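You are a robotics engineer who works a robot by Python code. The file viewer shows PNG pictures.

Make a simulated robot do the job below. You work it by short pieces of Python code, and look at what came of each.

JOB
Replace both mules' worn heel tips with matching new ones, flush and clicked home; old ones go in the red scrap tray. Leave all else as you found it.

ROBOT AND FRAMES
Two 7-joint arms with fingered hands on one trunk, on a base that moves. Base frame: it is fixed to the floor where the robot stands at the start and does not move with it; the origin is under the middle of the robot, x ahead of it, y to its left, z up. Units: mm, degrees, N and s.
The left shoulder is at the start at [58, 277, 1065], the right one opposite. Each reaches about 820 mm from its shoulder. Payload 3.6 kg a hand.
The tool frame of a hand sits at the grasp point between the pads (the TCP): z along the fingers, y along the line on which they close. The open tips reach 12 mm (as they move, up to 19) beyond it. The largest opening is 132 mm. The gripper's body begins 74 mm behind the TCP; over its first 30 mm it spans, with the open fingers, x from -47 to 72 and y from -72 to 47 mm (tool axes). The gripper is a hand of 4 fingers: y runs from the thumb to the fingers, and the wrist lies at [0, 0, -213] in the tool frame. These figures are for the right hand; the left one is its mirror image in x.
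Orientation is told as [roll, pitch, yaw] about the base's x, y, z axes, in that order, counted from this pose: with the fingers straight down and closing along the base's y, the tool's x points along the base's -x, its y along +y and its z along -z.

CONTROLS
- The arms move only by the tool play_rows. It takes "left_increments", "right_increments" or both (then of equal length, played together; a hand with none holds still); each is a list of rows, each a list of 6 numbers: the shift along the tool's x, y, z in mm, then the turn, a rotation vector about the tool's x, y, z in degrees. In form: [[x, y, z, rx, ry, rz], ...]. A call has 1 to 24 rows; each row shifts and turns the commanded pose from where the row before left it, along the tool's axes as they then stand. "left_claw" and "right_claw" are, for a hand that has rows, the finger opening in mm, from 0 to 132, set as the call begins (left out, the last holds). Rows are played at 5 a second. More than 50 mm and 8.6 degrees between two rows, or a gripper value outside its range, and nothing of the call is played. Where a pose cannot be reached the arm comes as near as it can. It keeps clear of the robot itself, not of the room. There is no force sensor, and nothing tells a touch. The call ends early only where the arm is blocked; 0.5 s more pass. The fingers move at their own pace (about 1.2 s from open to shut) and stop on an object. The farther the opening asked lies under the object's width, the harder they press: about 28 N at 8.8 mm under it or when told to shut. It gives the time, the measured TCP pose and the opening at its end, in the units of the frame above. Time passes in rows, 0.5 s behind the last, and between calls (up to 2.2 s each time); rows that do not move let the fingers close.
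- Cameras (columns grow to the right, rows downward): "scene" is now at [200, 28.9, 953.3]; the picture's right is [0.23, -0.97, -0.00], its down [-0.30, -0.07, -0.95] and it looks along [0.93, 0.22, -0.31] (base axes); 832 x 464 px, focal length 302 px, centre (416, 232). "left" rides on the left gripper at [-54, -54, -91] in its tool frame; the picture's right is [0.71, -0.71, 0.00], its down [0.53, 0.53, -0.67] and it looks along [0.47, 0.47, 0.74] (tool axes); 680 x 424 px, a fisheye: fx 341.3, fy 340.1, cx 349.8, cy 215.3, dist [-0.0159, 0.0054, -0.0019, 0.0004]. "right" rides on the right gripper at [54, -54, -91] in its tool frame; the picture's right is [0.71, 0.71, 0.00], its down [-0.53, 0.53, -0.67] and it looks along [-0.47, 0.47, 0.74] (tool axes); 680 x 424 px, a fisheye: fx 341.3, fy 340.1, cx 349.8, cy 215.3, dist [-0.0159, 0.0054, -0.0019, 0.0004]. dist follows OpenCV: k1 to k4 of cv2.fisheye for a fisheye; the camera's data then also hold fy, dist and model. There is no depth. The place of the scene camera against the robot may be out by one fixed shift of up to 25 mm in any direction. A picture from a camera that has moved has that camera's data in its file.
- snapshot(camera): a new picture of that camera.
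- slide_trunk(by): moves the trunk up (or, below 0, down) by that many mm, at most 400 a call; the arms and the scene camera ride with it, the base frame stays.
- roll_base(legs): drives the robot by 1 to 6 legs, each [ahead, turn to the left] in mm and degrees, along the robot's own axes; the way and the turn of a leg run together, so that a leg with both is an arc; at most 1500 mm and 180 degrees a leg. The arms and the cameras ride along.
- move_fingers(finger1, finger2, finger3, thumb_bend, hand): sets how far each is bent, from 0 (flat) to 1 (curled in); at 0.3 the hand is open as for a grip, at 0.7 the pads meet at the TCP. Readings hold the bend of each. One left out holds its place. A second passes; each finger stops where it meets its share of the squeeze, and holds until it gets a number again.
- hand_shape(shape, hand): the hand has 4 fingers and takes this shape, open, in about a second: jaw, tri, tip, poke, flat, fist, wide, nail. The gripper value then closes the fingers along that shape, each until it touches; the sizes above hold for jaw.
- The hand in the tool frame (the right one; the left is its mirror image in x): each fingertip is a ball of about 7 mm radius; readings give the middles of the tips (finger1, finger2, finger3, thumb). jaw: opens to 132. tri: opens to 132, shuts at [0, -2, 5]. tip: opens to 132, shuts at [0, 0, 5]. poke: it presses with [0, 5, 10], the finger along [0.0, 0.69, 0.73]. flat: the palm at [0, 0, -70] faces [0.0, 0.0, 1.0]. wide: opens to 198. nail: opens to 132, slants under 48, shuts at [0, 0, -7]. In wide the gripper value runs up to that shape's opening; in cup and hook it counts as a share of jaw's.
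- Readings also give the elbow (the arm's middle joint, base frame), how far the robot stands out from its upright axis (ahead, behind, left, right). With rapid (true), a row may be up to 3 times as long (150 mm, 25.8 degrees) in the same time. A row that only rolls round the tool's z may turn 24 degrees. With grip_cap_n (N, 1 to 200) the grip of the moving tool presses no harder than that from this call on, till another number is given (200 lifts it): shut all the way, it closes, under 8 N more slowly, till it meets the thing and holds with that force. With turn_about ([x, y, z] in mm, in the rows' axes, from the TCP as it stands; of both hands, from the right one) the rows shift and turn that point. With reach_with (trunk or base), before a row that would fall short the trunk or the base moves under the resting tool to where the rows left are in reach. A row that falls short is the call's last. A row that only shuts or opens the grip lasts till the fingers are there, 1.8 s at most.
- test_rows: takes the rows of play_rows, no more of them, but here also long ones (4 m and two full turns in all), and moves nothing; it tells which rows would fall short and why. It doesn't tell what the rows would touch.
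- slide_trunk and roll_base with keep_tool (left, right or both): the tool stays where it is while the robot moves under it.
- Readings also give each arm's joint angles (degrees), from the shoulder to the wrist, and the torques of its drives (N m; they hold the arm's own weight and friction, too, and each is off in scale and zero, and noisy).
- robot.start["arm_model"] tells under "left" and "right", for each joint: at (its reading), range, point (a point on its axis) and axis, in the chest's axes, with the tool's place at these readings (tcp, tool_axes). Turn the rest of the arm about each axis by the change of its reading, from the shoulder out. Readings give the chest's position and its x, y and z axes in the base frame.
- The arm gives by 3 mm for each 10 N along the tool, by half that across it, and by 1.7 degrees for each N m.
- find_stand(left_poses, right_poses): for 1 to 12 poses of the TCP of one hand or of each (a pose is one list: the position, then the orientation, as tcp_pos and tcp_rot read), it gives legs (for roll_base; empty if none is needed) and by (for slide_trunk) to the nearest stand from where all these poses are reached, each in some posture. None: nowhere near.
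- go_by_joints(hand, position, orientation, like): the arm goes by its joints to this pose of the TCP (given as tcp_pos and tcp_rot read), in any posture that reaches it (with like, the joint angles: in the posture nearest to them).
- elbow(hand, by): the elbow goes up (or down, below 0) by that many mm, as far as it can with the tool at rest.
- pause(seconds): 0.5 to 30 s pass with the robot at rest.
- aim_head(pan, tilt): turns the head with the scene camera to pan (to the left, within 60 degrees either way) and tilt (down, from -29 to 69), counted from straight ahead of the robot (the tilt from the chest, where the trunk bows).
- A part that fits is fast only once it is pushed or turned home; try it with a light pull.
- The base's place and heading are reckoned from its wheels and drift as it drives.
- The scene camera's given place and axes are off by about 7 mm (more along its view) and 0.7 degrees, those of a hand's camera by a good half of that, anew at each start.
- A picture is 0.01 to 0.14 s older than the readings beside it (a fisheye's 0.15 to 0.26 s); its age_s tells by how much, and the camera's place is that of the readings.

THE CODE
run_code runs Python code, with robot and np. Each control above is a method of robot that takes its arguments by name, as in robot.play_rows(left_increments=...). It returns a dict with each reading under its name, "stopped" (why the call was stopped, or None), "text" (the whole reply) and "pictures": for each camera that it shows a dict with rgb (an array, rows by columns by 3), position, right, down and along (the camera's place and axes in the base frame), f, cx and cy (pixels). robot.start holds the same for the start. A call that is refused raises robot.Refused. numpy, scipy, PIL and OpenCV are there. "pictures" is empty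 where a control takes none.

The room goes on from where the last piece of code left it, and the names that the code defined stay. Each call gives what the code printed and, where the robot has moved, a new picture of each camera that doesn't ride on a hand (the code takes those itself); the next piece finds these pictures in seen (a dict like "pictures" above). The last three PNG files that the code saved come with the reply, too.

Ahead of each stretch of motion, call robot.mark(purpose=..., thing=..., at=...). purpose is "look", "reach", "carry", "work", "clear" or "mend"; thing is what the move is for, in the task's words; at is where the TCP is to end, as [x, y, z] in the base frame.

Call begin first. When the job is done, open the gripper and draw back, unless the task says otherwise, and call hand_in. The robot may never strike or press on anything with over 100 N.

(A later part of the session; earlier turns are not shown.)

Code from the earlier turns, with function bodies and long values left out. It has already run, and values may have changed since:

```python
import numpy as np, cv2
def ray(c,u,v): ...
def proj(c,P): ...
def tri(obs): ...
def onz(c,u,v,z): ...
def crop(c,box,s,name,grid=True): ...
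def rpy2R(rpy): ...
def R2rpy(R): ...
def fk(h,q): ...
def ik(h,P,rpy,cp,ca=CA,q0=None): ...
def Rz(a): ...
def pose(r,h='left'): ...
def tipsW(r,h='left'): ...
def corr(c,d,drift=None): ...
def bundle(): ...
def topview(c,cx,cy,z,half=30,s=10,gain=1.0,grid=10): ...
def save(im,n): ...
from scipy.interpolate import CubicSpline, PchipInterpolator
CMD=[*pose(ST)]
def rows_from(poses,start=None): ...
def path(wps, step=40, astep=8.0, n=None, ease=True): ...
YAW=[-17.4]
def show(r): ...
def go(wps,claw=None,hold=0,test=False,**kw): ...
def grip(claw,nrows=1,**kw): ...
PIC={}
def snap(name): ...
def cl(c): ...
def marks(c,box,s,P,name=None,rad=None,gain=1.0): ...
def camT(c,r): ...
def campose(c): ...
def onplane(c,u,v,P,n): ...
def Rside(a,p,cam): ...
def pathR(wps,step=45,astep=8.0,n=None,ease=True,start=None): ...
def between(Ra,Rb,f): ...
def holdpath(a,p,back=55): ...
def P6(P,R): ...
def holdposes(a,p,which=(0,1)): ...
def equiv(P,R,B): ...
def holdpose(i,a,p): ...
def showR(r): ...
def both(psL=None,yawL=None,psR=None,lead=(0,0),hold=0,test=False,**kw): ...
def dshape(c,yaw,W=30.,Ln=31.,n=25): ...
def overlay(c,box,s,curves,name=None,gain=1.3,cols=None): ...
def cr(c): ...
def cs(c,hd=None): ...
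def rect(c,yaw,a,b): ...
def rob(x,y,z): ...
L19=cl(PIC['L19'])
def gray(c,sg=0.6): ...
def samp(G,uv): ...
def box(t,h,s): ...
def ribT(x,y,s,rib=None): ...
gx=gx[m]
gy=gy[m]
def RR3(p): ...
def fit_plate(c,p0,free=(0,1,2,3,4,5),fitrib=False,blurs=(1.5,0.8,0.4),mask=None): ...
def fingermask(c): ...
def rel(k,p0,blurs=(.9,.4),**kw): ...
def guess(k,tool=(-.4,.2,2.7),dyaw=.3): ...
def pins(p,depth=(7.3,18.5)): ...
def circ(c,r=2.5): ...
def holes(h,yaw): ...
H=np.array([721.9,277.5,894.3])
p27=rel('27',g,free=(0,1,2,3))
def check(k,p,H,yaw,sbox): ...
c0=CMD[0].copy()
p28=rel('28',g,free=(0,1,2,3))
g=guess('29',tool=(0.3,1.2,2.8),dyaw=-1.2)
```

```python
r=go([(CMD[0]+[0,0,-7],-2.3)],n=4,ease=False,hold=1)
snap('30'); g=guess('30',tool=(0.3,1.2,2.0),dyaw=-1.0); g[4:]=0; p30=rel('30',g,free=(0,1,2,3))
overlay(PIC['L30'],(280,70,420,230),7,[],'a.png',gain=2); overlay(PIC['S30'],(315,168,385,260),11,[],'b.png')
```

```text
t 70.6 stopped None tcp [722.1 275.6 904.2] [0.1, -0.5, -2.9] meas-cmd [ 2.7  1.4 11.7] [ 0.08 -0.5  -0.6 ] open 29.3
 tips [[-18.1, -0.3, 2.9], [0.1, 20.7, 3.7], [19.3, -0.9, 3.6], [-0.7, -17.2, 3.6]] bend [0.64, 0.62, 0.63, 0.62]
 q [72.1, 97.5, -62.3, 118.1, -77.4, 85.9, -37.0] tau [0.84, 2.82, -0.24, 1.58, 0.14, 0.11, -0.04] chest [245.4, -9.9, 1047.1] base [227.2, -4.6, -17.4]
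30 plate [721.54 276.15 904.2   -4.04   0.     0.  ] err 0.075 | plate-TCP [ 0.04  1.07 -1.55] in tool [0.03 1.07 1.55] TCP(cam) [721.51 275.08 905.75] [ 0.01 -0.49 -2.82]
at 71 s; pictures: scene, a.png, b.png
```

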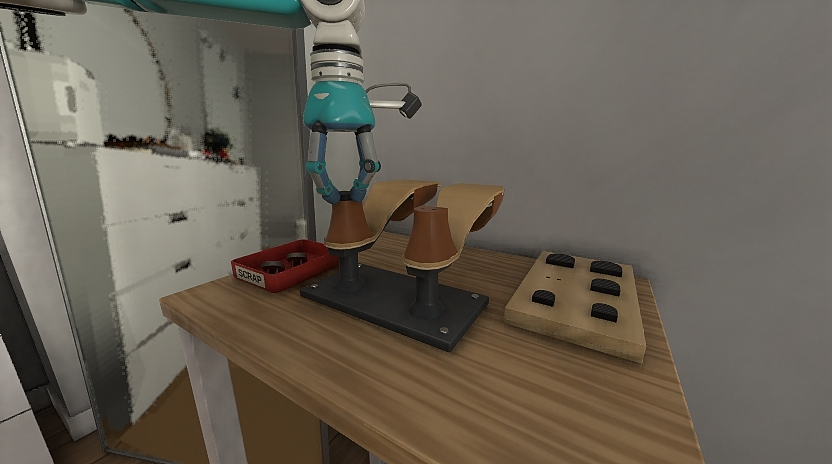

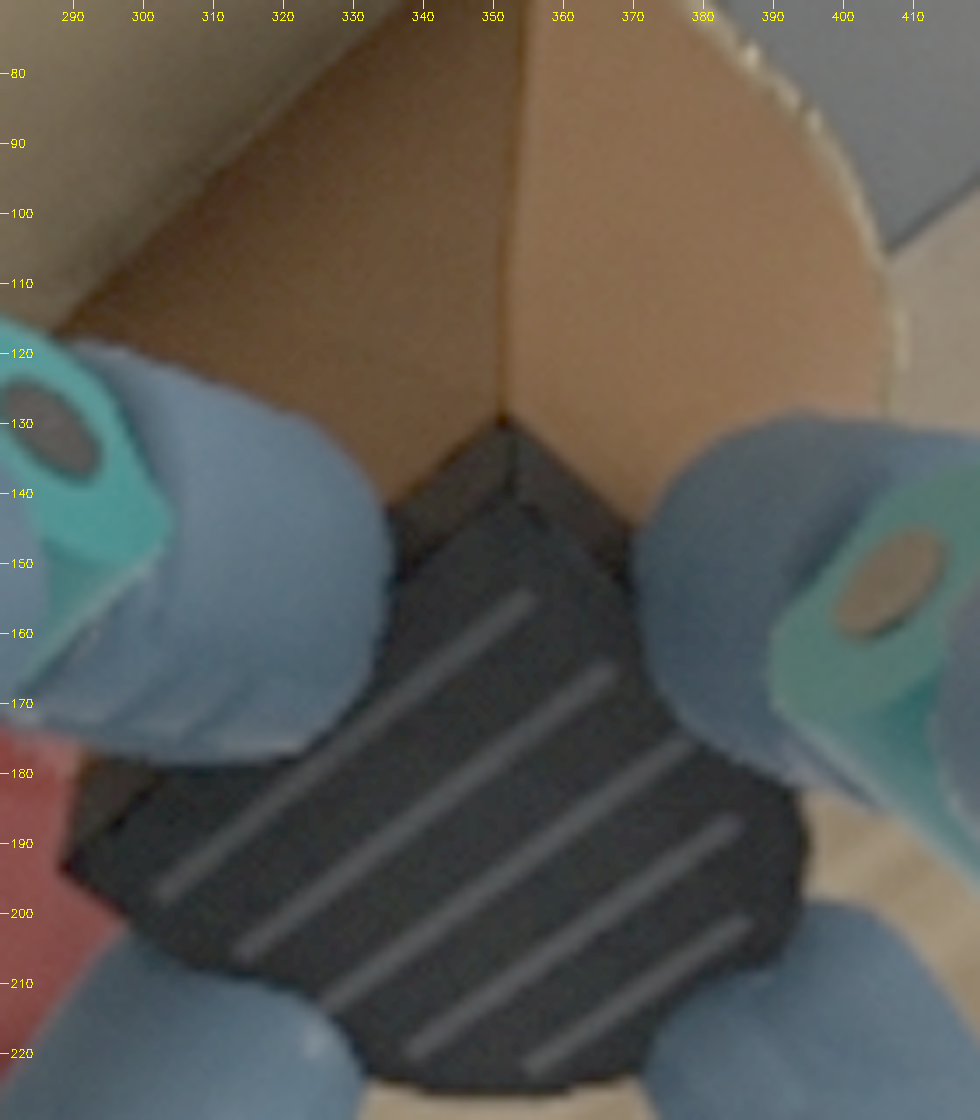

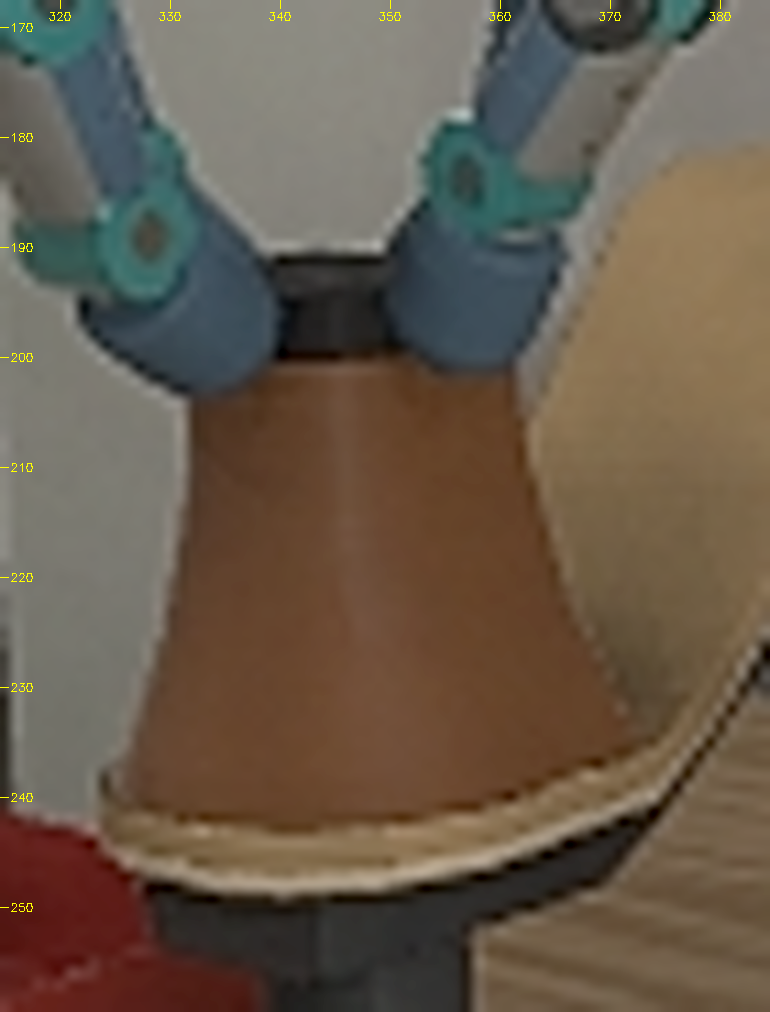

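```python
r=go([(CMD[0]+[0,0,-3],-2.3)],n=2,ease=False)
snap('31')
robot.mark(purpose='work',thing='light pull on the new heel tip of the left mule',at=[722,275.5,908])
r=go([(CMD[0]+[0,0,17.5],-2.3)],n=6,ease=False)
snap('32')
save(np.hstack([overlay(PIC['L'+k],(325,110,385,170),8,[],gain=2) for k in ('30','31','32')]),'a.png')
save(np.hstack([overlay(PIC['S'+k],(315,172,385,260),7,[]) for k in ('30','31','32')]),'b.png')
```

```text
t 71.1 stopped None tcp [722.1 275.4 903.8] [0.2, -0.6, -2.9] meas-cmd [ 2.7  1.2 14.3] [ 0.17 -0.61 -0.6 ] open 29.3
 tips [[-18.1, -0.3, 2.9], [0.1, 20.7, 3.7], [19.3, -0.9, 3.6], [-0.7, -17.2, 3.6]] bend [0.64, 0.62, 0.63, 0.62]
 q [72.1, 97.5, -62.3, 118.2, -77.5, 85.8, -36.9] tau [-0.9, 2.28, -1.08, 2.31, 0.12, -0.31, -0.06] chest [245.1, -9.9, 1047.1] base [227.2, -4.6, -17.4]
t 73.2 stopped None tcp [721.9 276.5 907.6] [0.1, 0.3, -2.9] meas-cmd [2.5 2.3 0.6] [ 0.11  0.3  -0.6 ] open 29.2
 tips [[-18.0, 0.8, 3.5], [0.1, 20.7, 3.7], [19.3, -0.5, 3.9], [-0.7, -17.2, 3.6]] bend [0.64, 0.62, 0.63, 0.62]
 q [72.5, 97.2, -61.8, 117.8, -76.7, 87.1, -37.0] tau [6.66, 4.93, 4.96, -0.34, -0.23, 0.12, -0.15] chest [247.9, -9.5, 1046.1] base [227.2, -4.6, -17.4]
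at 73 s; pictures: scene, a.png, b.png
```

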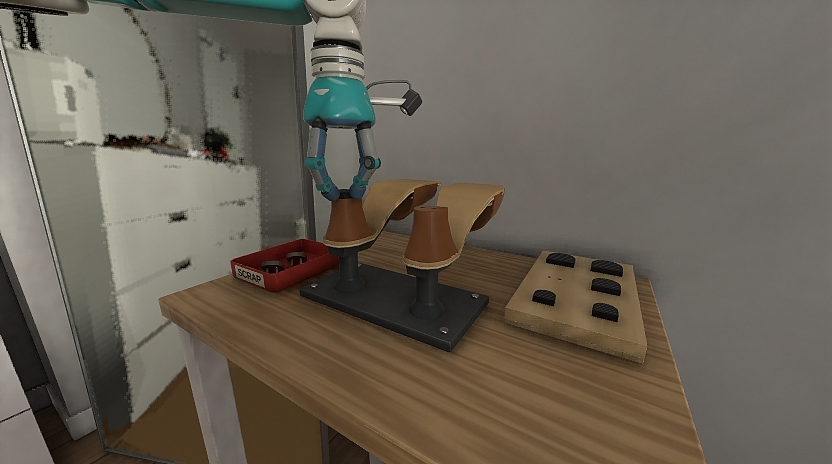

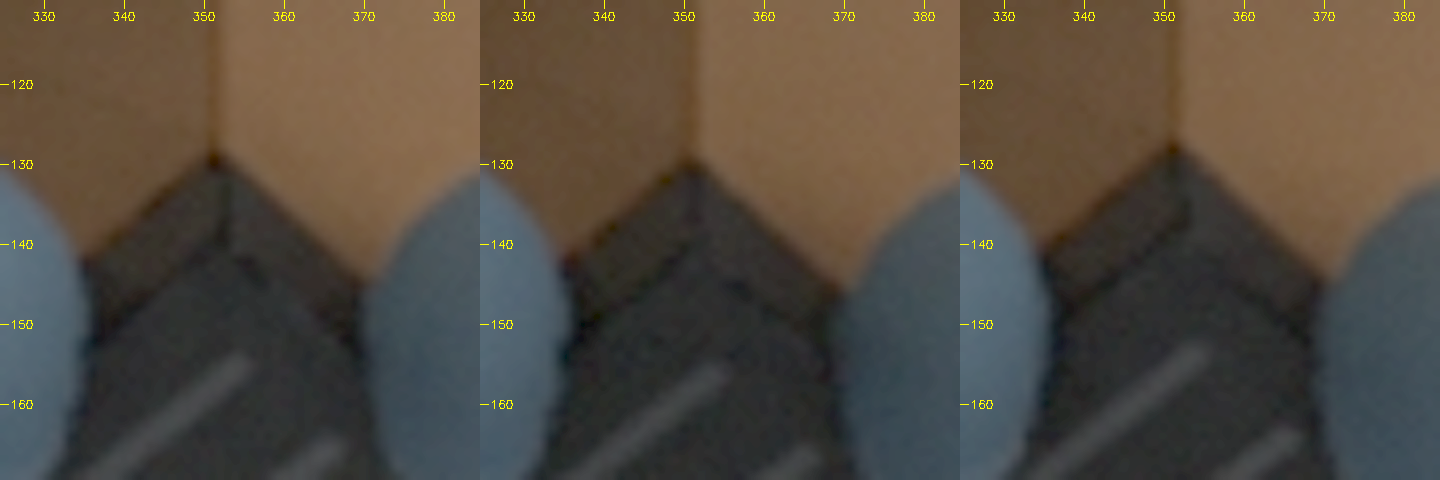

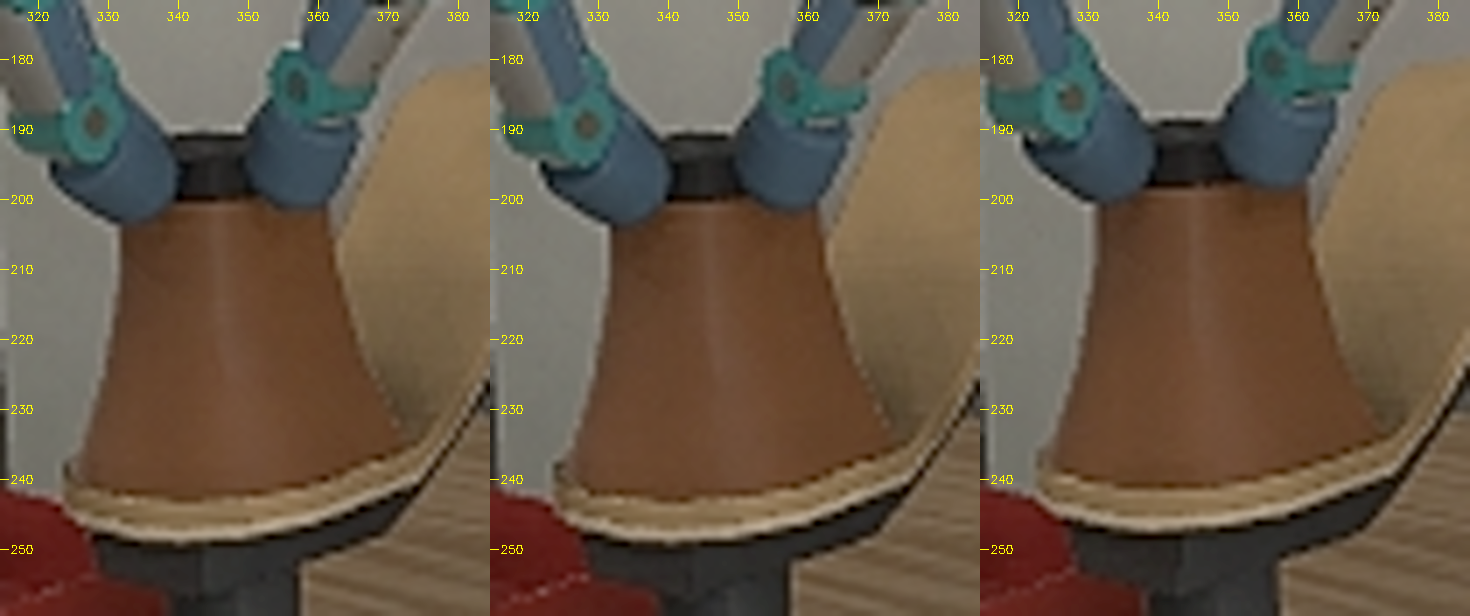

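```python
robot.mark(purpose='clear',thing='left mule with its new heel tip',at=[722,275,950])
r=go([(CMD[0]+[0,0,-4],-2.3)],n=2,ease=False)
psL,yL=path([(CMD[0]+[0,0,22],-2.3),(CMD[0]+[2,-3,46],0)],step=14)
r=both(psL,yL,lead=(3,0),left_claw=48)
snap('33')
overlay(PIC['L33'],(280,40,420,200),7,[],'a.png',gain=2); overlay(PIC['S33'],(310,172,460,275),9,[],'b.png')
w=[([770,170,968],55),([835,20,950],135),([853,-34,880],172),([857,-39,800],176)]
ps=go(w,test=True,step=36,astep=8.4); print([(p.round(0).tolist(),round(R2rpy(R)[2])) for p,R in ps])
```

```text
t 73.9 stopped None tcp [722.6 275.1 906. ] [0.0, 0.0, -3.0] meas-cmd [3.2 0.9 3. ] [ 0.   0.  -0.7] open 29.2
 tips [[-18.0, 0.8, 3.5], [0.1, 20.7, 3.7], [19.3, -0.5, 3.9], [-0.7, -17.2, 3.6]] bend [0.64, 0.62, 0.63, 0.62]
 q [72.2, 97.2, -61.9, 117.9, -76.9, 86.7, -37.0] tau [4.67, 5.06, 3.61, -0.37, -0.53, 0.17, -0.13] chest [247.5, -9.7, 1046.2] base [227.2, -4.6, -17.4]
t 76.5 stopped None tcp [723.1 273.2 950.3] [-0.1, 0.2, -0.7] meas-cmd [1.7 2.  1.3] [-0.1  0.2 -0.7] open 47.6
 tips [[-29.2, 0.2, 4.8], [-0.2, 31.1, 5.1], [31.0, 0.1, 5.2], [-0.4, -29.8, 4.5]] bend [0.56, 0.55, 0.56, 0.55]
 q [80.4, 97.4, -63.0, 115.3, -72.6, 92.6, -35.2] tau [5.8, 4.17, 4.36, -0.44, -0.15, 0.22, -0.16] chest [247.8, -9.5, 1045.8] base [227.2, -4.6, -17.4]
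R tcp [ 633.2 -181.2  891. ] [-73.2, -43.6, 63.7] meas-cmd [-0.2  0.7  0.9] [-0.09  0.04 -0.1 ] open 96.4 elbow [376.0, -383.0, 811.8]
 tips [[54.2, 0.5, 5.0], [0.3, 55.4, 4.5], [-55.6, 0.1, 5.5], [0.3, -54.0, 6.1]] bend [0.41, 0.41, 0.41, 0.41]
 q [41.5, 16.5, -63.4, 130.3, -35.2, -101.5, -73.5] tau [8.62, -0.78, 3.68, 4.11, -0.5, 0.3, 0.18]
Traceback (most recent call last):
  File "code57", line 9, in <module>
    ps=go(w,test=True,step=36,astep=8.4); print([(p.round(0).tolist(),round(R2rpy(R)[2])) for p,R in ps])
  File "code13", line 35, in go
    if test: print(len(rows),robot.test_rows(left_increments=rows)['text']); return ps
                             ~~~~~~~~~~~~~~~^^^^^^^^^^^^^^^^^^^^^^
Refused: the rows must be a list of 1 to 24 entries
at 77 s; pictures: scene, a.png, b.png
```

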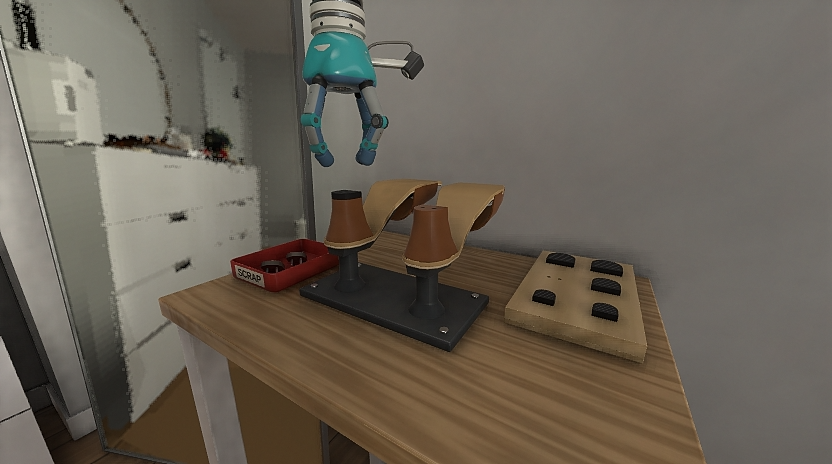

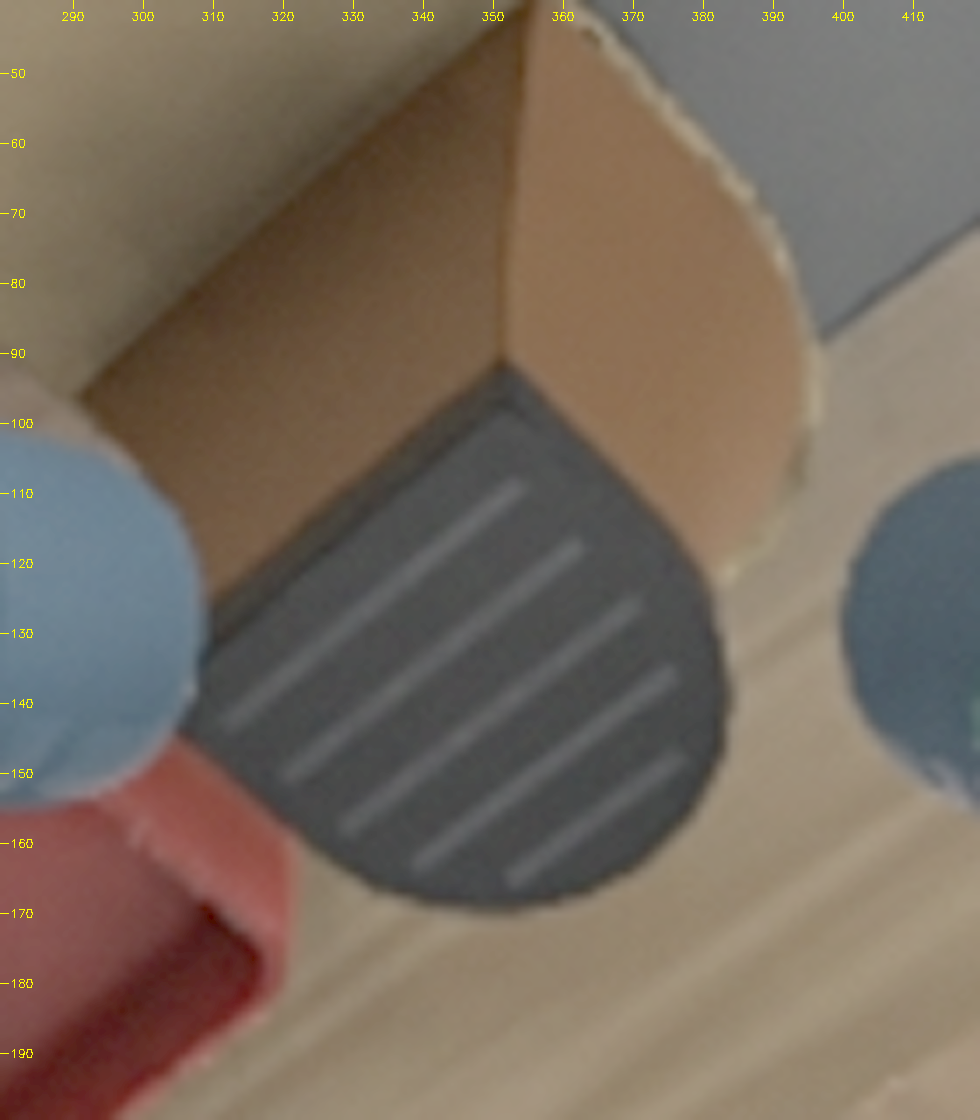

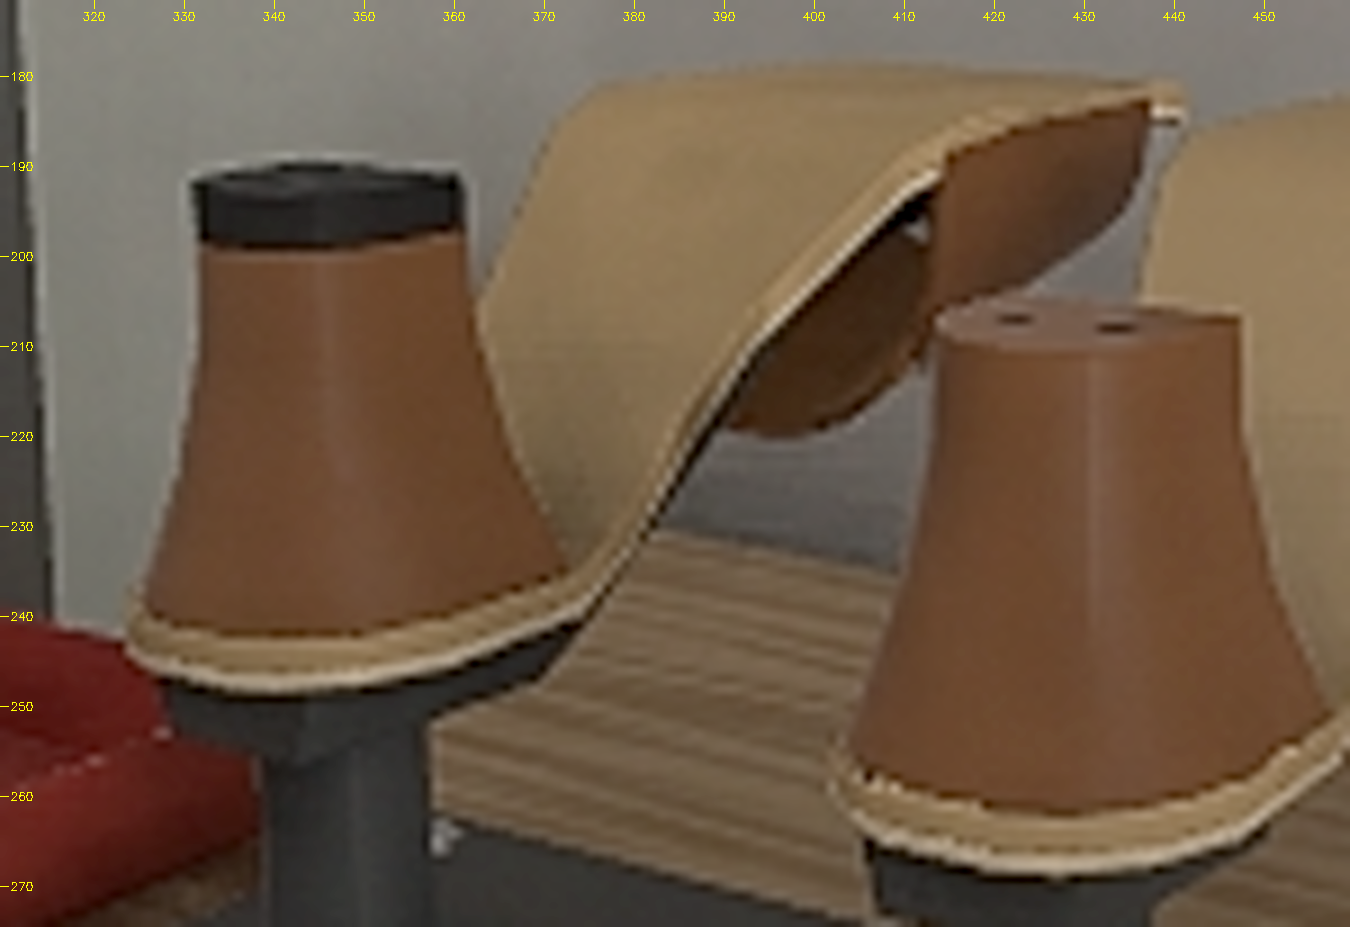

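```python
def turnpath(pts,yaws,N=24):
    P=np.array([CMD[0]]+pts,float); t=np.r_[0,np.cumsum(np.linalg.norm(np.diff(P,axis=0),axis=1))]
    w=np.ones(N); w[0]=w[-1]=.5; Q=PchipInterpolator(t,P)(np.cumsum(w)/w.sum()*t[-1])
    return [(q,rpy2R([0,0,y])) for q,y in zip(Q,yaws)]
wy=np.r_[.6,np.ones(20),.6,.2,0]; yaws=YAW[0]+(176-YAW[0])*np.cumsum(wy)/wy.sum()
psL=turnpath([[770,170,962],[835,15,948],[854,-34,880],[856.5,-38,803]],yaws)
print([(p.round(0).tolist(),round(y)) for (p,R),y in zip(psL,yaws)],np.abs(np.array(rows_from(psL))).max(0))
t=robot.test_rows(left_increments=rows_from(psL))['text']; print(t)
if t.startswith('every'):
    robot.mark(purpose='reach',thing='second new heel tip, middle size',at=[855.5,-38.5,794])
    r=both(psL,176)
    snap('34')
    p=rel('34',[855.3,-38.4,790,175.7,0,0],free=(0,1,2,3),blurs=(1.8,.9,.4))
    overlay(cl(PIC['L34']),(250,70,450,270),5,[dshape(p[:3],p[3],31,30.6)],'a.png',gain=1.6)
```

```text
[([726.0, 263.0, 951.0], 5), ([734.0, 245.0, 954.0], 13), ([743.0, 228.0, 957.0], 21), ([751.0, 211.0, 960.0], 30), ([759.0, 193.0, 961.0], 38), ([767.0, 176.0, 962.0], 46), ([775.0, 158.0, 962.0], 54), ([783.0, 140.0, 961.0], 63), ([792.0, 121.0, 961.0], 71), ([800.0, 101.0, 960.0], 79), ([808.0, 82.0, 958.0], 87), ([815.0, 64.0, 956.0], 95), ([822.0, 46.0, 954.0], 104), ([829.0, 30.0, 951.0], 112), ([835.0, 16.0, 948.0], 120), ([840.0, 2.0, 941.0], 128), ([845.0, -12.0, 927.0], 137), ([850.0, -24.0, 908.0], 145), ([853.0, -32.0, 889.0], 153), ([855.0, -35.0, 871.0], 161), ([855.0, -36.0, 853.0], 169), ([856.0, -37.0, 834.0], 174), ([856.0, -38.0, 813.0], 176), ([856.0, -38.0, 803.0], 176)] [18.06 19.16 20.34  0.    0.    8.22]
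every row is in reach
left fingertips at the last pose, as now bent (base frame): [[826.0, -35.0, 799.0], [853.0, -69.0, 799.0], [886.0, -40.0, 799.0], [858.0, -8.0, 799.0]]
t 81.7 stopped None tcp [856.3 -35.2 804.4] [0.0, 0.0, 175.4] meas-cmd [-0.2  2.8  1.4] [ 0.   0.  -0.6] open 47.6
 tips [[-29.2, 0.2, 4.8], [-0.2, 31.1, 5.1], [31.0, 0.1, 5.2], [-0.4, -29.8, 4.5]] bend [0.56, 0.55, 0.56, 0.55]
 q [90.2, 31.0, -81.8, 54.3, -84.6, 82.0, 143.4] tau [12.15, 5.31, 4.12, 0.1, -0.09, 0.13, -0.18] chest [249.3, -9.8, 1044.9] base [227.2, -4.6, -17.4]
R tcp [ 633.3 -181.4  891.4] [-73.2, -43.7, 63.7] meas-cmd [-0.1  0.5  1.3] [ 0.   0.  -0.1] open 96.4 elbow [377.5, -380.4, 808.9]
 tips [[54.2, 0.5, 5.0], [0.3, 55.4, 4.5], [-55.6, 0.1, 5.5], [0.3, -54.0, 6.1]] bend [0.41, 0.41, 0.41, 0.41]
 q [41.7, 16.4, -63.2, 130.5, -35.1, -101.7, -73.8] tau [8.53, -0.37, 3.52, 3.95, -0.53, 0.32, 0.18]
34 plate [859.78 -37.9  783.47 175.89   0.     0.  ] err 0.419 | plate-TCP [  3.17   0.34 -20.49] in tool [ 3.11 -0.6  20.5 ] TCP(cam) [856.61 -38.24 803.96] [ -0.01   0.07 175.32]
at 82 s; pictures: scene, a.png
```

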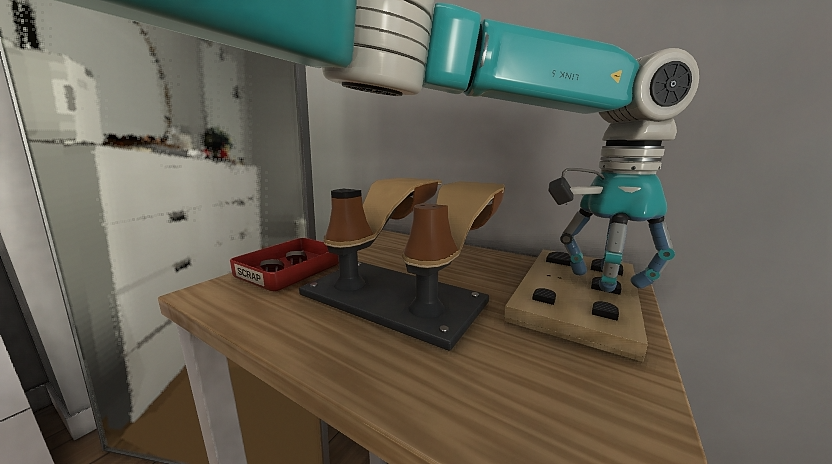

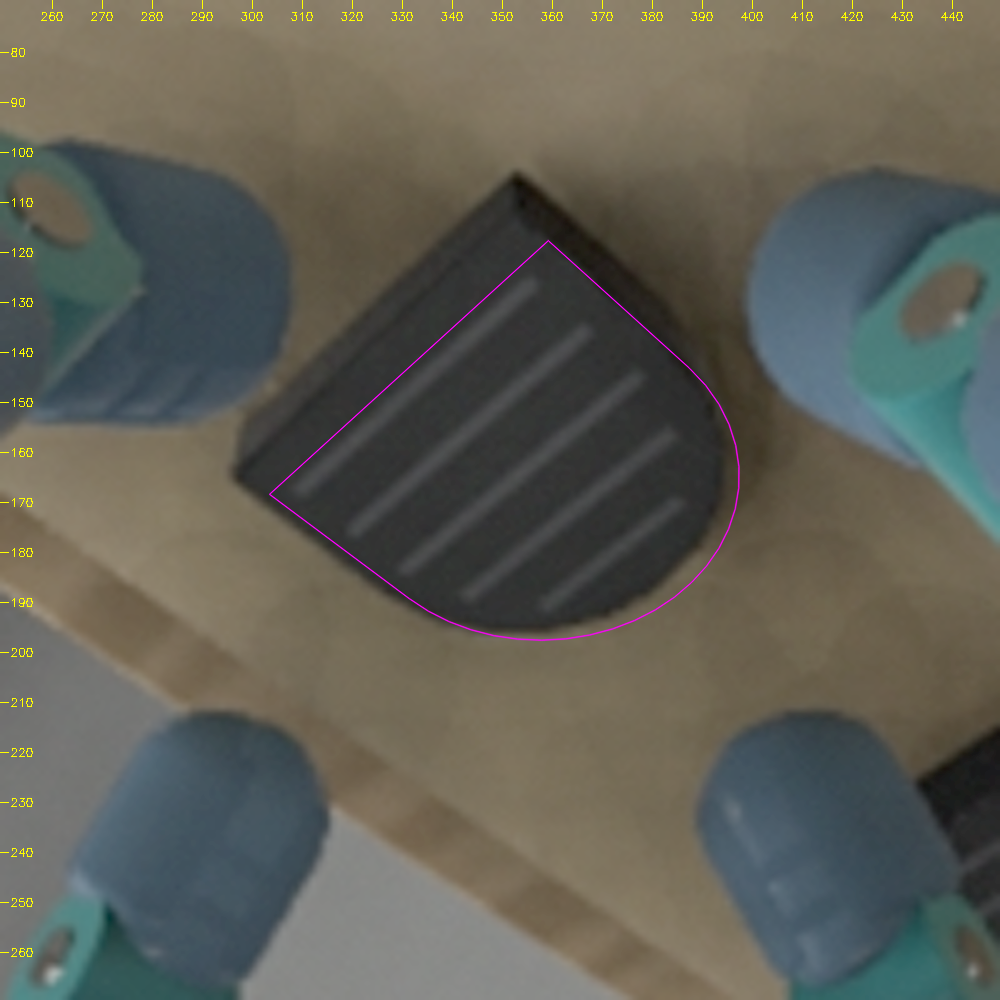

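```python
c=cl(PIC['L34']); g=onz(c,354.3,164,790); print(g)
p=rel('34',[g[0],g[1],790,175.7,0,0],free=(0,1,2,3))
overlay(c,(250,70,450,270),5,[dshape(p[:3],p[3],31,30.6)],'a.png',gain=1.6)
```

```text
[854.63 -34.55 790.  ]
34 plate [855.57 -36.61 787.25 175.7    0.     0.  ] err 0.056 | plate-TCP [ -1.04   1.64 -16.71] in tool [-1.19 -1.55 16.71] TCP(cam) [856.61 -38.24 803.96] [ -0.01   0.07 175.32]
at 82 s; pictures: a.png
```

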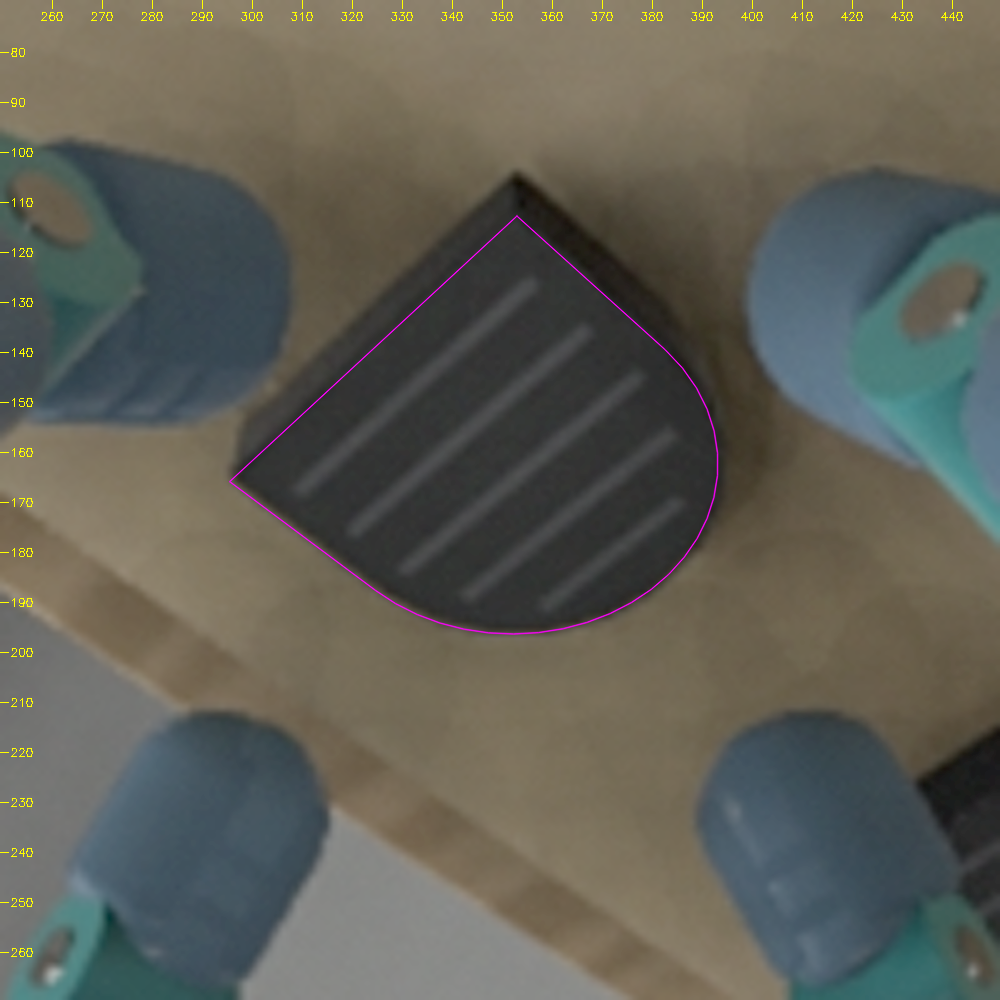

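```python
r=go([([855.3,-35.6,796],176.2),([855.2,-35.5,792.6],176.2)],n=3,ease=False,hold=1)
snap('35'); g=guess('35',tool=(0.3,.9,4)); g[4:]=0; p=rel('35',g,free=(0,1,2,3))
overlay(cl(PIC['L35']),(250,70,450,270),5,[dshape(p[:3],p[3],31,30.6)],'a.png',gain=1.6)
```

```text
t 82.7 stopped None tcp [855.1 -35.7 794.7] [0.1, 0.1, 175.3] meas-cmd [-0.1 -0.2  2.1] [-0.11 -0.09 -0.9 ] open 48.1
 tips [[-29.2, 0.2, 4.8], [-0.2, 31.1, 5.1], [31.0, 0.1, 5.2], [-0.4, -29.8, 4.5]] bend [0.56, 0.56, 0.56, 0.55]
 q [89.3, 30.9, -82.1, 54.4, -85.1, 81.0, 143.4] tau [10.89, 4.37, 3.13, 0.64, 0.04, 0.17, -0.14] chest [248.9, -9.7, 1045.0] base [227.2, -4.6, -17.4]
35 plate [852.97 -34.45 780.14 174.12   0.     0.  ] err 0.71 | plate-TCP [ -3.76   1.58 -13.91] in tool [-3.91 -1.3  13.89] TCP(cam) [856.74 -36.03 794.04] [  0.1    0.16 175.43]
at 83 s; pictures: scene, a.png
```

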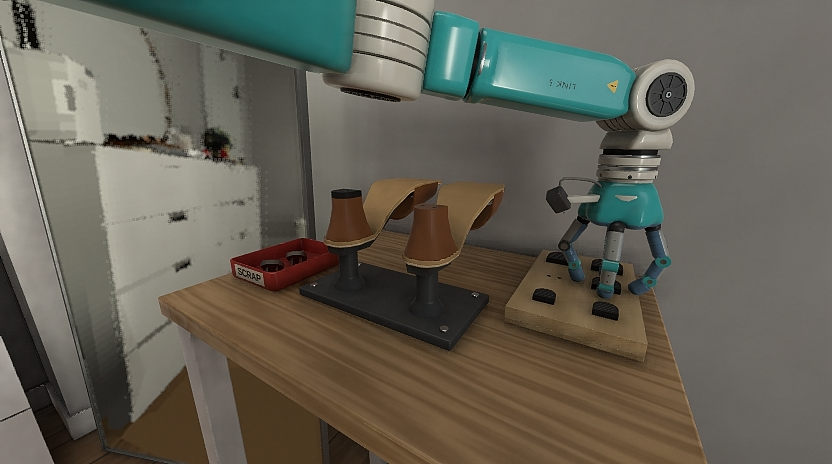

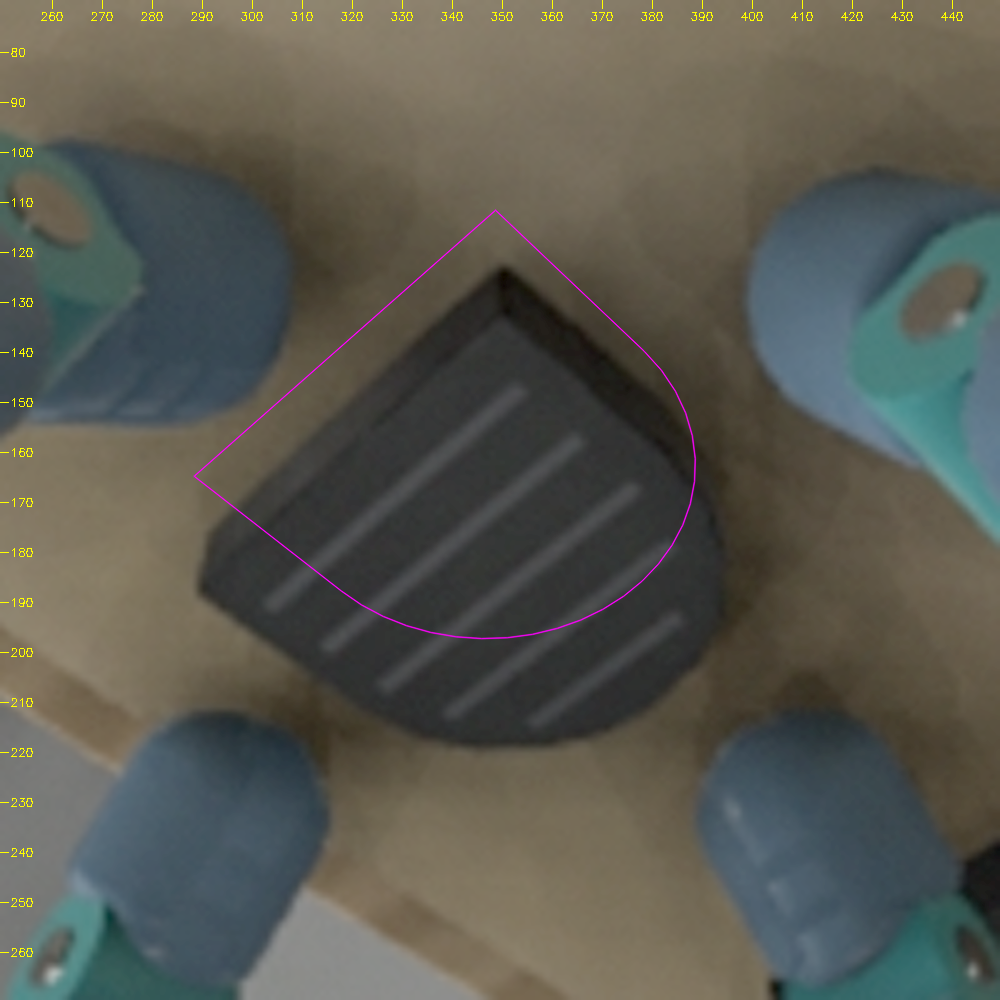

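```python
def rel2(k,tool=(0.2,1,3.5),dyaw=0):
    c=cl(PIC['L'+k]); g=guess(k,tool=tool,dyaw=dyaw); g[4:]=0; G=gray(c,1.2); M=fingermask(c); best=None
    T0=ribT(gx,gy,.6)
    for dx in np.arange(-4,4.1,.5):
        for dy in np.arange(-4,4.1,.5):
            uv=proj(c,g[:3]+[dx,dy,0]+np.c_[gx,gy,0*gx]@RR3(g).T); ok=M[uv[:,1].round().astype(int),uv[:,0].round().astype(int)]==0
            I=samp(G,uv)[ok]; I=np.clip(I,0,np.percentile(I,90)); sc=np.corrcoef(I,T0[ok])[0,1]
            if best is None or sc>best[0]: best=(sc,dx,dy)
    g[:2]+=best[1:]
    return rel(k,g,free=(0,1,2,3),blurs=(.4,))
p=rel2('35'); p=rel2('21')
```

```text
35 plate [855.8  -36.08 789.99 175.87   0.     0.  ] err 0.054 | plate-TCP [-0.93 -0.04 -4.06] in tool [-0.94  0.11  4.06] TCP(cam) [856.74 -36.03 794.04] [  0.1    0.16 175.43]
21 plate [860.71  23.44 790.22  -4.26   0.     0.  ] err 0.051 | plate-TCP [-0.22  0.89 -3.95] in tool [0.3  0.86 3.95] TCP(cam) [860.93  22.55 794.17] [ 0.08 -0.12 -4.31]
at 83 s; pictures: none, as the robot has not moved
```

```python
r=go([(CMD[0]+[-0.8,0.7,0.6],176.2)],n=1,ease=False,hold=8,claw=0)
snap('36'); p=rel2('36'); rel('36',np.r_[p[:3]+[-.6,.7,1.2],p[3],0,0])
overlay(cl(PIC['L36']),(250,70,450,270),5,[dshape(p[:3],p[3],31,30.6)],'a.png',gain=1.6)
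```

```text
t 84.5 stopped None tcp [854.5 -35.1 794.4] [0.1, 0.0, 175.3] meas-cmd [ 0.1 -0.3  1.2] [-0.1   0.01 -0.9 ] open 29.1
 tips [[-20.2, 0.4, 4.3], [0.0, 20.8, 4.5], [18.7, 0.1, 4.2], [-0.2, -19.1, 3.3]] bend [0.63, 0.62, 0.63, 0.62]
 q [89.2, 31.0, -82.1, 54.6, -85.1, 80.9, 143.5] tau [11.37, 5.13, 3.41, 0.96, -0.04, 0.44, -0.12] chest [249.2, -9.8, 1044.9] base [227.2, -4.6, -17.4]
36 plate [852.75 -37.35 792.23 173.7    0.     0.  ] err 0.099 | plate-TCP [-1.12 -0.34 -2.64] in tool [-1.09  0.43  2.64] TCP(cam) [853.87 -37.01 794.87] [  0.16   0.02 175.2 ]
36 plate [852.36 -36.87 793.03 174.47  -1.48  -0.78] err 0.098 | plate-TCP [-1.51  0.14 -1.84] in tool [-1.52 -0.02  1.84] TCP(cam) [853.87 -37.01 794.87] [  0.16   0.02 175.2 ]
at 85 s; pictures: scene, a.png
```

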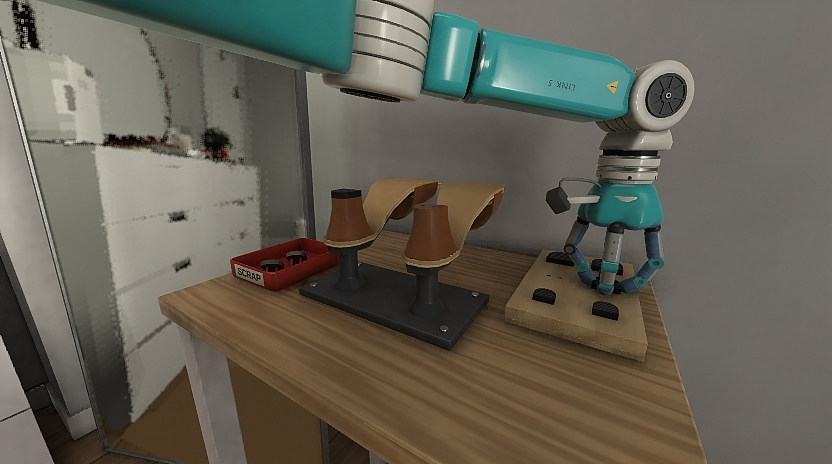

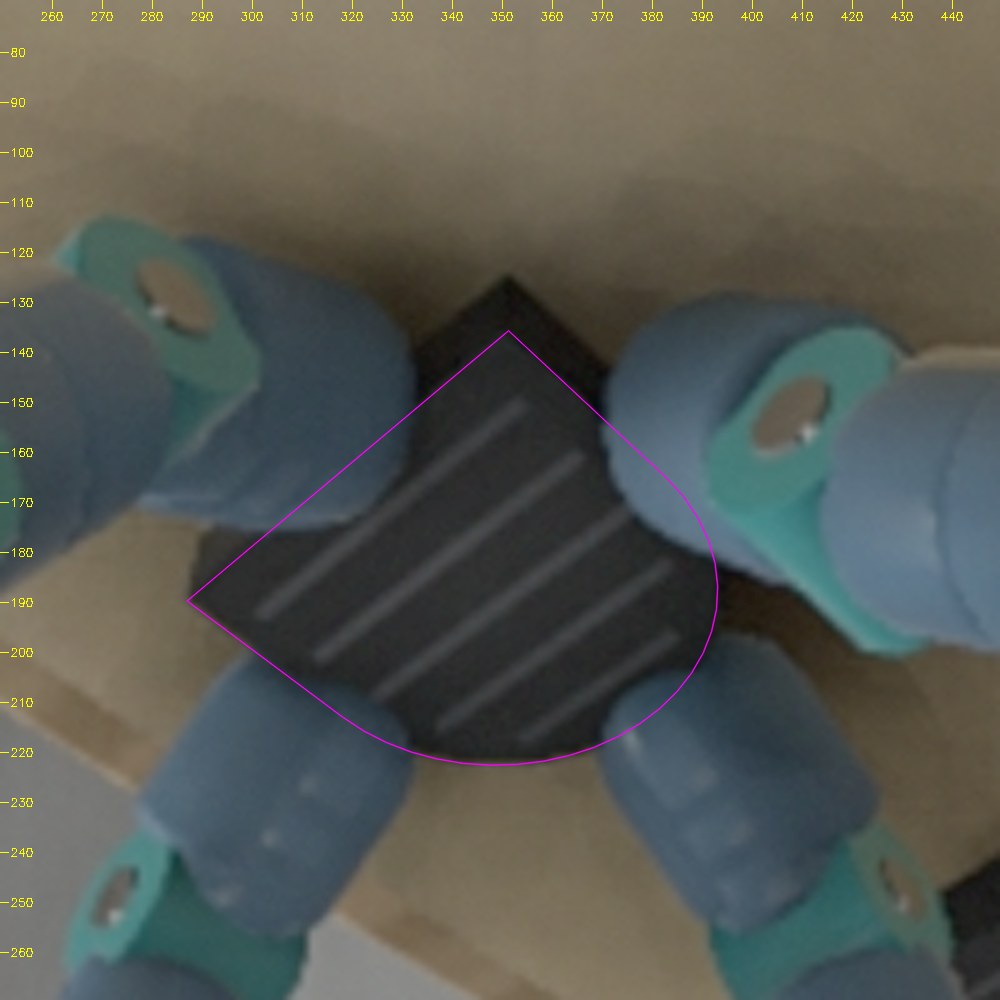

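```python
S=cs(PIC['S33']); print('heel R by L19',onz(L19,385,320,894.3))
robot.mark(purpose='carry',thing='second new heel tip to the right mule',at=[714,153,905])
r=go([(CMD[0]+[0,0,24],176.2)],n=4,ease=False)
snap('37'); p=rel2('37',dyaw=-1)
wy=np.r_[.6,np.ones(21),.7,.25]; yaws=176.2+(-2-176.2)*np.cumsum(wy)/wy.sum()
psL=turnpath([[846,-25,900],[805,40,956],[735,135,962],[712,153,953]],yaws)
print([(p.round(0).tolist(),round(y)) for (p,R),y in zip(psL,yaws)],np.abs(np.array(rows_from(psL))).max(0))
t=robot.test_rows(left_increments=rows_from(psL))['text']; print(t)
if t.startswith('every') and 26<r['left_opening']<33:
    r=both(psL,-2)
    snap('38'); p38=rel2('38',dyaw=-1)
    overlay(PIC['L38'],(260,40,440,240),6,[],'a.png',gain=1.6); overlay(PIC['S38'],(385,125,485,225),10,[],'b.png')
    save(topview(cl(PIC['L38']),714,153,894.3,half=22,s=20,gain=1.5,grid=5),'c.png')
```

```text
heel R by L19 [715.24 150.2  894.3 ]
t 86.2 stopped None tcp [855.3 -34.4 816.3] [0.1, 0.0, 175.3] meas-cmd [ 0.9  0.4 -0.9] [-0.1   0.01 -0.9 ] open 29.1
 tips [[-20.2, 0.4, 4.3], [0.0, 20.8, 4.5], [18.7, 0.1, 4.2], [-0.2, -19.1, 3.3]] bend [0.63, 0.62, 0.63, 0.62]
 q [91.1, 32.1, -81.5, 55.6, -84.2, 83.0, 143.8] tau [12.09, 5.51, 3.81, 0.71, -0.21, 0.12, -0.12] chest [249.3, -9.8, 1044.9] base [227.2, -4.6, -17.4]
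37 plate [853.33 -35.62 813.24 173.76   0.     0.  ] err 0.096 | plate-TCP [-1.05 -0.42 -2.76] in tool [-1.01  0.5   2.76] TCP(cam) [854.38 -35.2  816.  ] [  0.13  -0.03 175.27]
[([854.0, -35.0, 825.0], 171), ([854.0, -34.0, 842.0], 164), ([853.0, -33.0, 857.0], 156), ([851.0, -31.0, 871.0], 148), ([849.0, -29.0, 884.0], 140), ([847.0, -26.0, 896.0], 132), ([844.0, -23.0, 907.0], 124), ([840.0, -16.0, 918.0], 116), ([834.0, -7.0, 928.0], 108), ([828.0, 4.0, 938.0], 100), ([820.0, 16.0, 947.0], 92), ([813.0, 28.0, 953.0], 85), ([805.0, 39.0, 956.0], 77), ([798.0, 50.0, 957.0], 69), ([791.0, 62.0, 958.0], 61), ([783.0, 74.0, 959.0], 53), ([774.0, 86.0, 960.0], 45), ([766.0, 98.0, 961.0], 37), ([757.0, 110.0, 961.0], 29), ([748.0, 121.0, 962.0], 21), ([738.0, 132.0, 962.0], 13), ([728.0, 141.0, 961.0], 6), ([718.0, 149.0, 956.0], 0), ([712.0, 153.0, 953.0], -2)] [13.01 14.76 16.04  0.    0.    7.9 ]
every row is in reach
left fingertips at the last pose, as now bent (base frame): [[733.0, 154.0, 950.0], [714.0, 176.0, 950.0], [694.0, 156.0, 950.0], [712.0, 137.0, 950.0]]
t 91.4 stopped None tcp [713.7 154.7 953.6] [0.1, 0.5, -2.4] meas-cmd [1.7 1.7 0.6] [ 0.12  0.5  -0.4 ] open 29.1
 tips [[-20.2, 0.4, 4.3], [0.0, 20.8, 4.5], [18.7, 0.1, 4.2], [-0.2, -19.1, 3.3]] bend [0.63, 0.62, 0.63, 0.62]
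 q [86.0, 77.5, -60.8, 115.1, -74.4, 97.4, -16.6] tau [8.47, 4.04, 4.49, -0.25, -0.07, 0.24, -0.09] chest [249.2, -9.7, 1044.9] base [227.2, -4.6, -17.4]
R tcp [ 633.2 -181.3  890.9] [-73.2, -43.7, 63.7] meas-cmd [-0.2  0.6  0.8] [ 0.   0.  -0.1] open 96.4 elbow [374.0, -382.8, 808.3]
 tips [[54.2, 0.5, 5.0], [0.3, 55.4, 4.5], [-55.6, 0.1, 5.5], [0.3, -54.0, 6.1]] bend [0.41, 0.41, 0.41, 0.41]
 q [41.6, 16.4, -63.3, 130.5, -35.1, -101.7, -73.7] tau [8.37, -0.41, 3.56, 3.98, -0.51, 0.3, 0.2]
38 plate [714.65 153.49 950.28  -4.27   0.     0.  ] err 0.084 | plate-TCP [ 1.05  0.43 -2.68] in tool [-1.05  0.46  2.68] TCP(cam) [713.6  153.07 952.96] [ 0.17  0.32 -2.57]
at 91 s; pictures: scene, a.png, b.png, c.png
```

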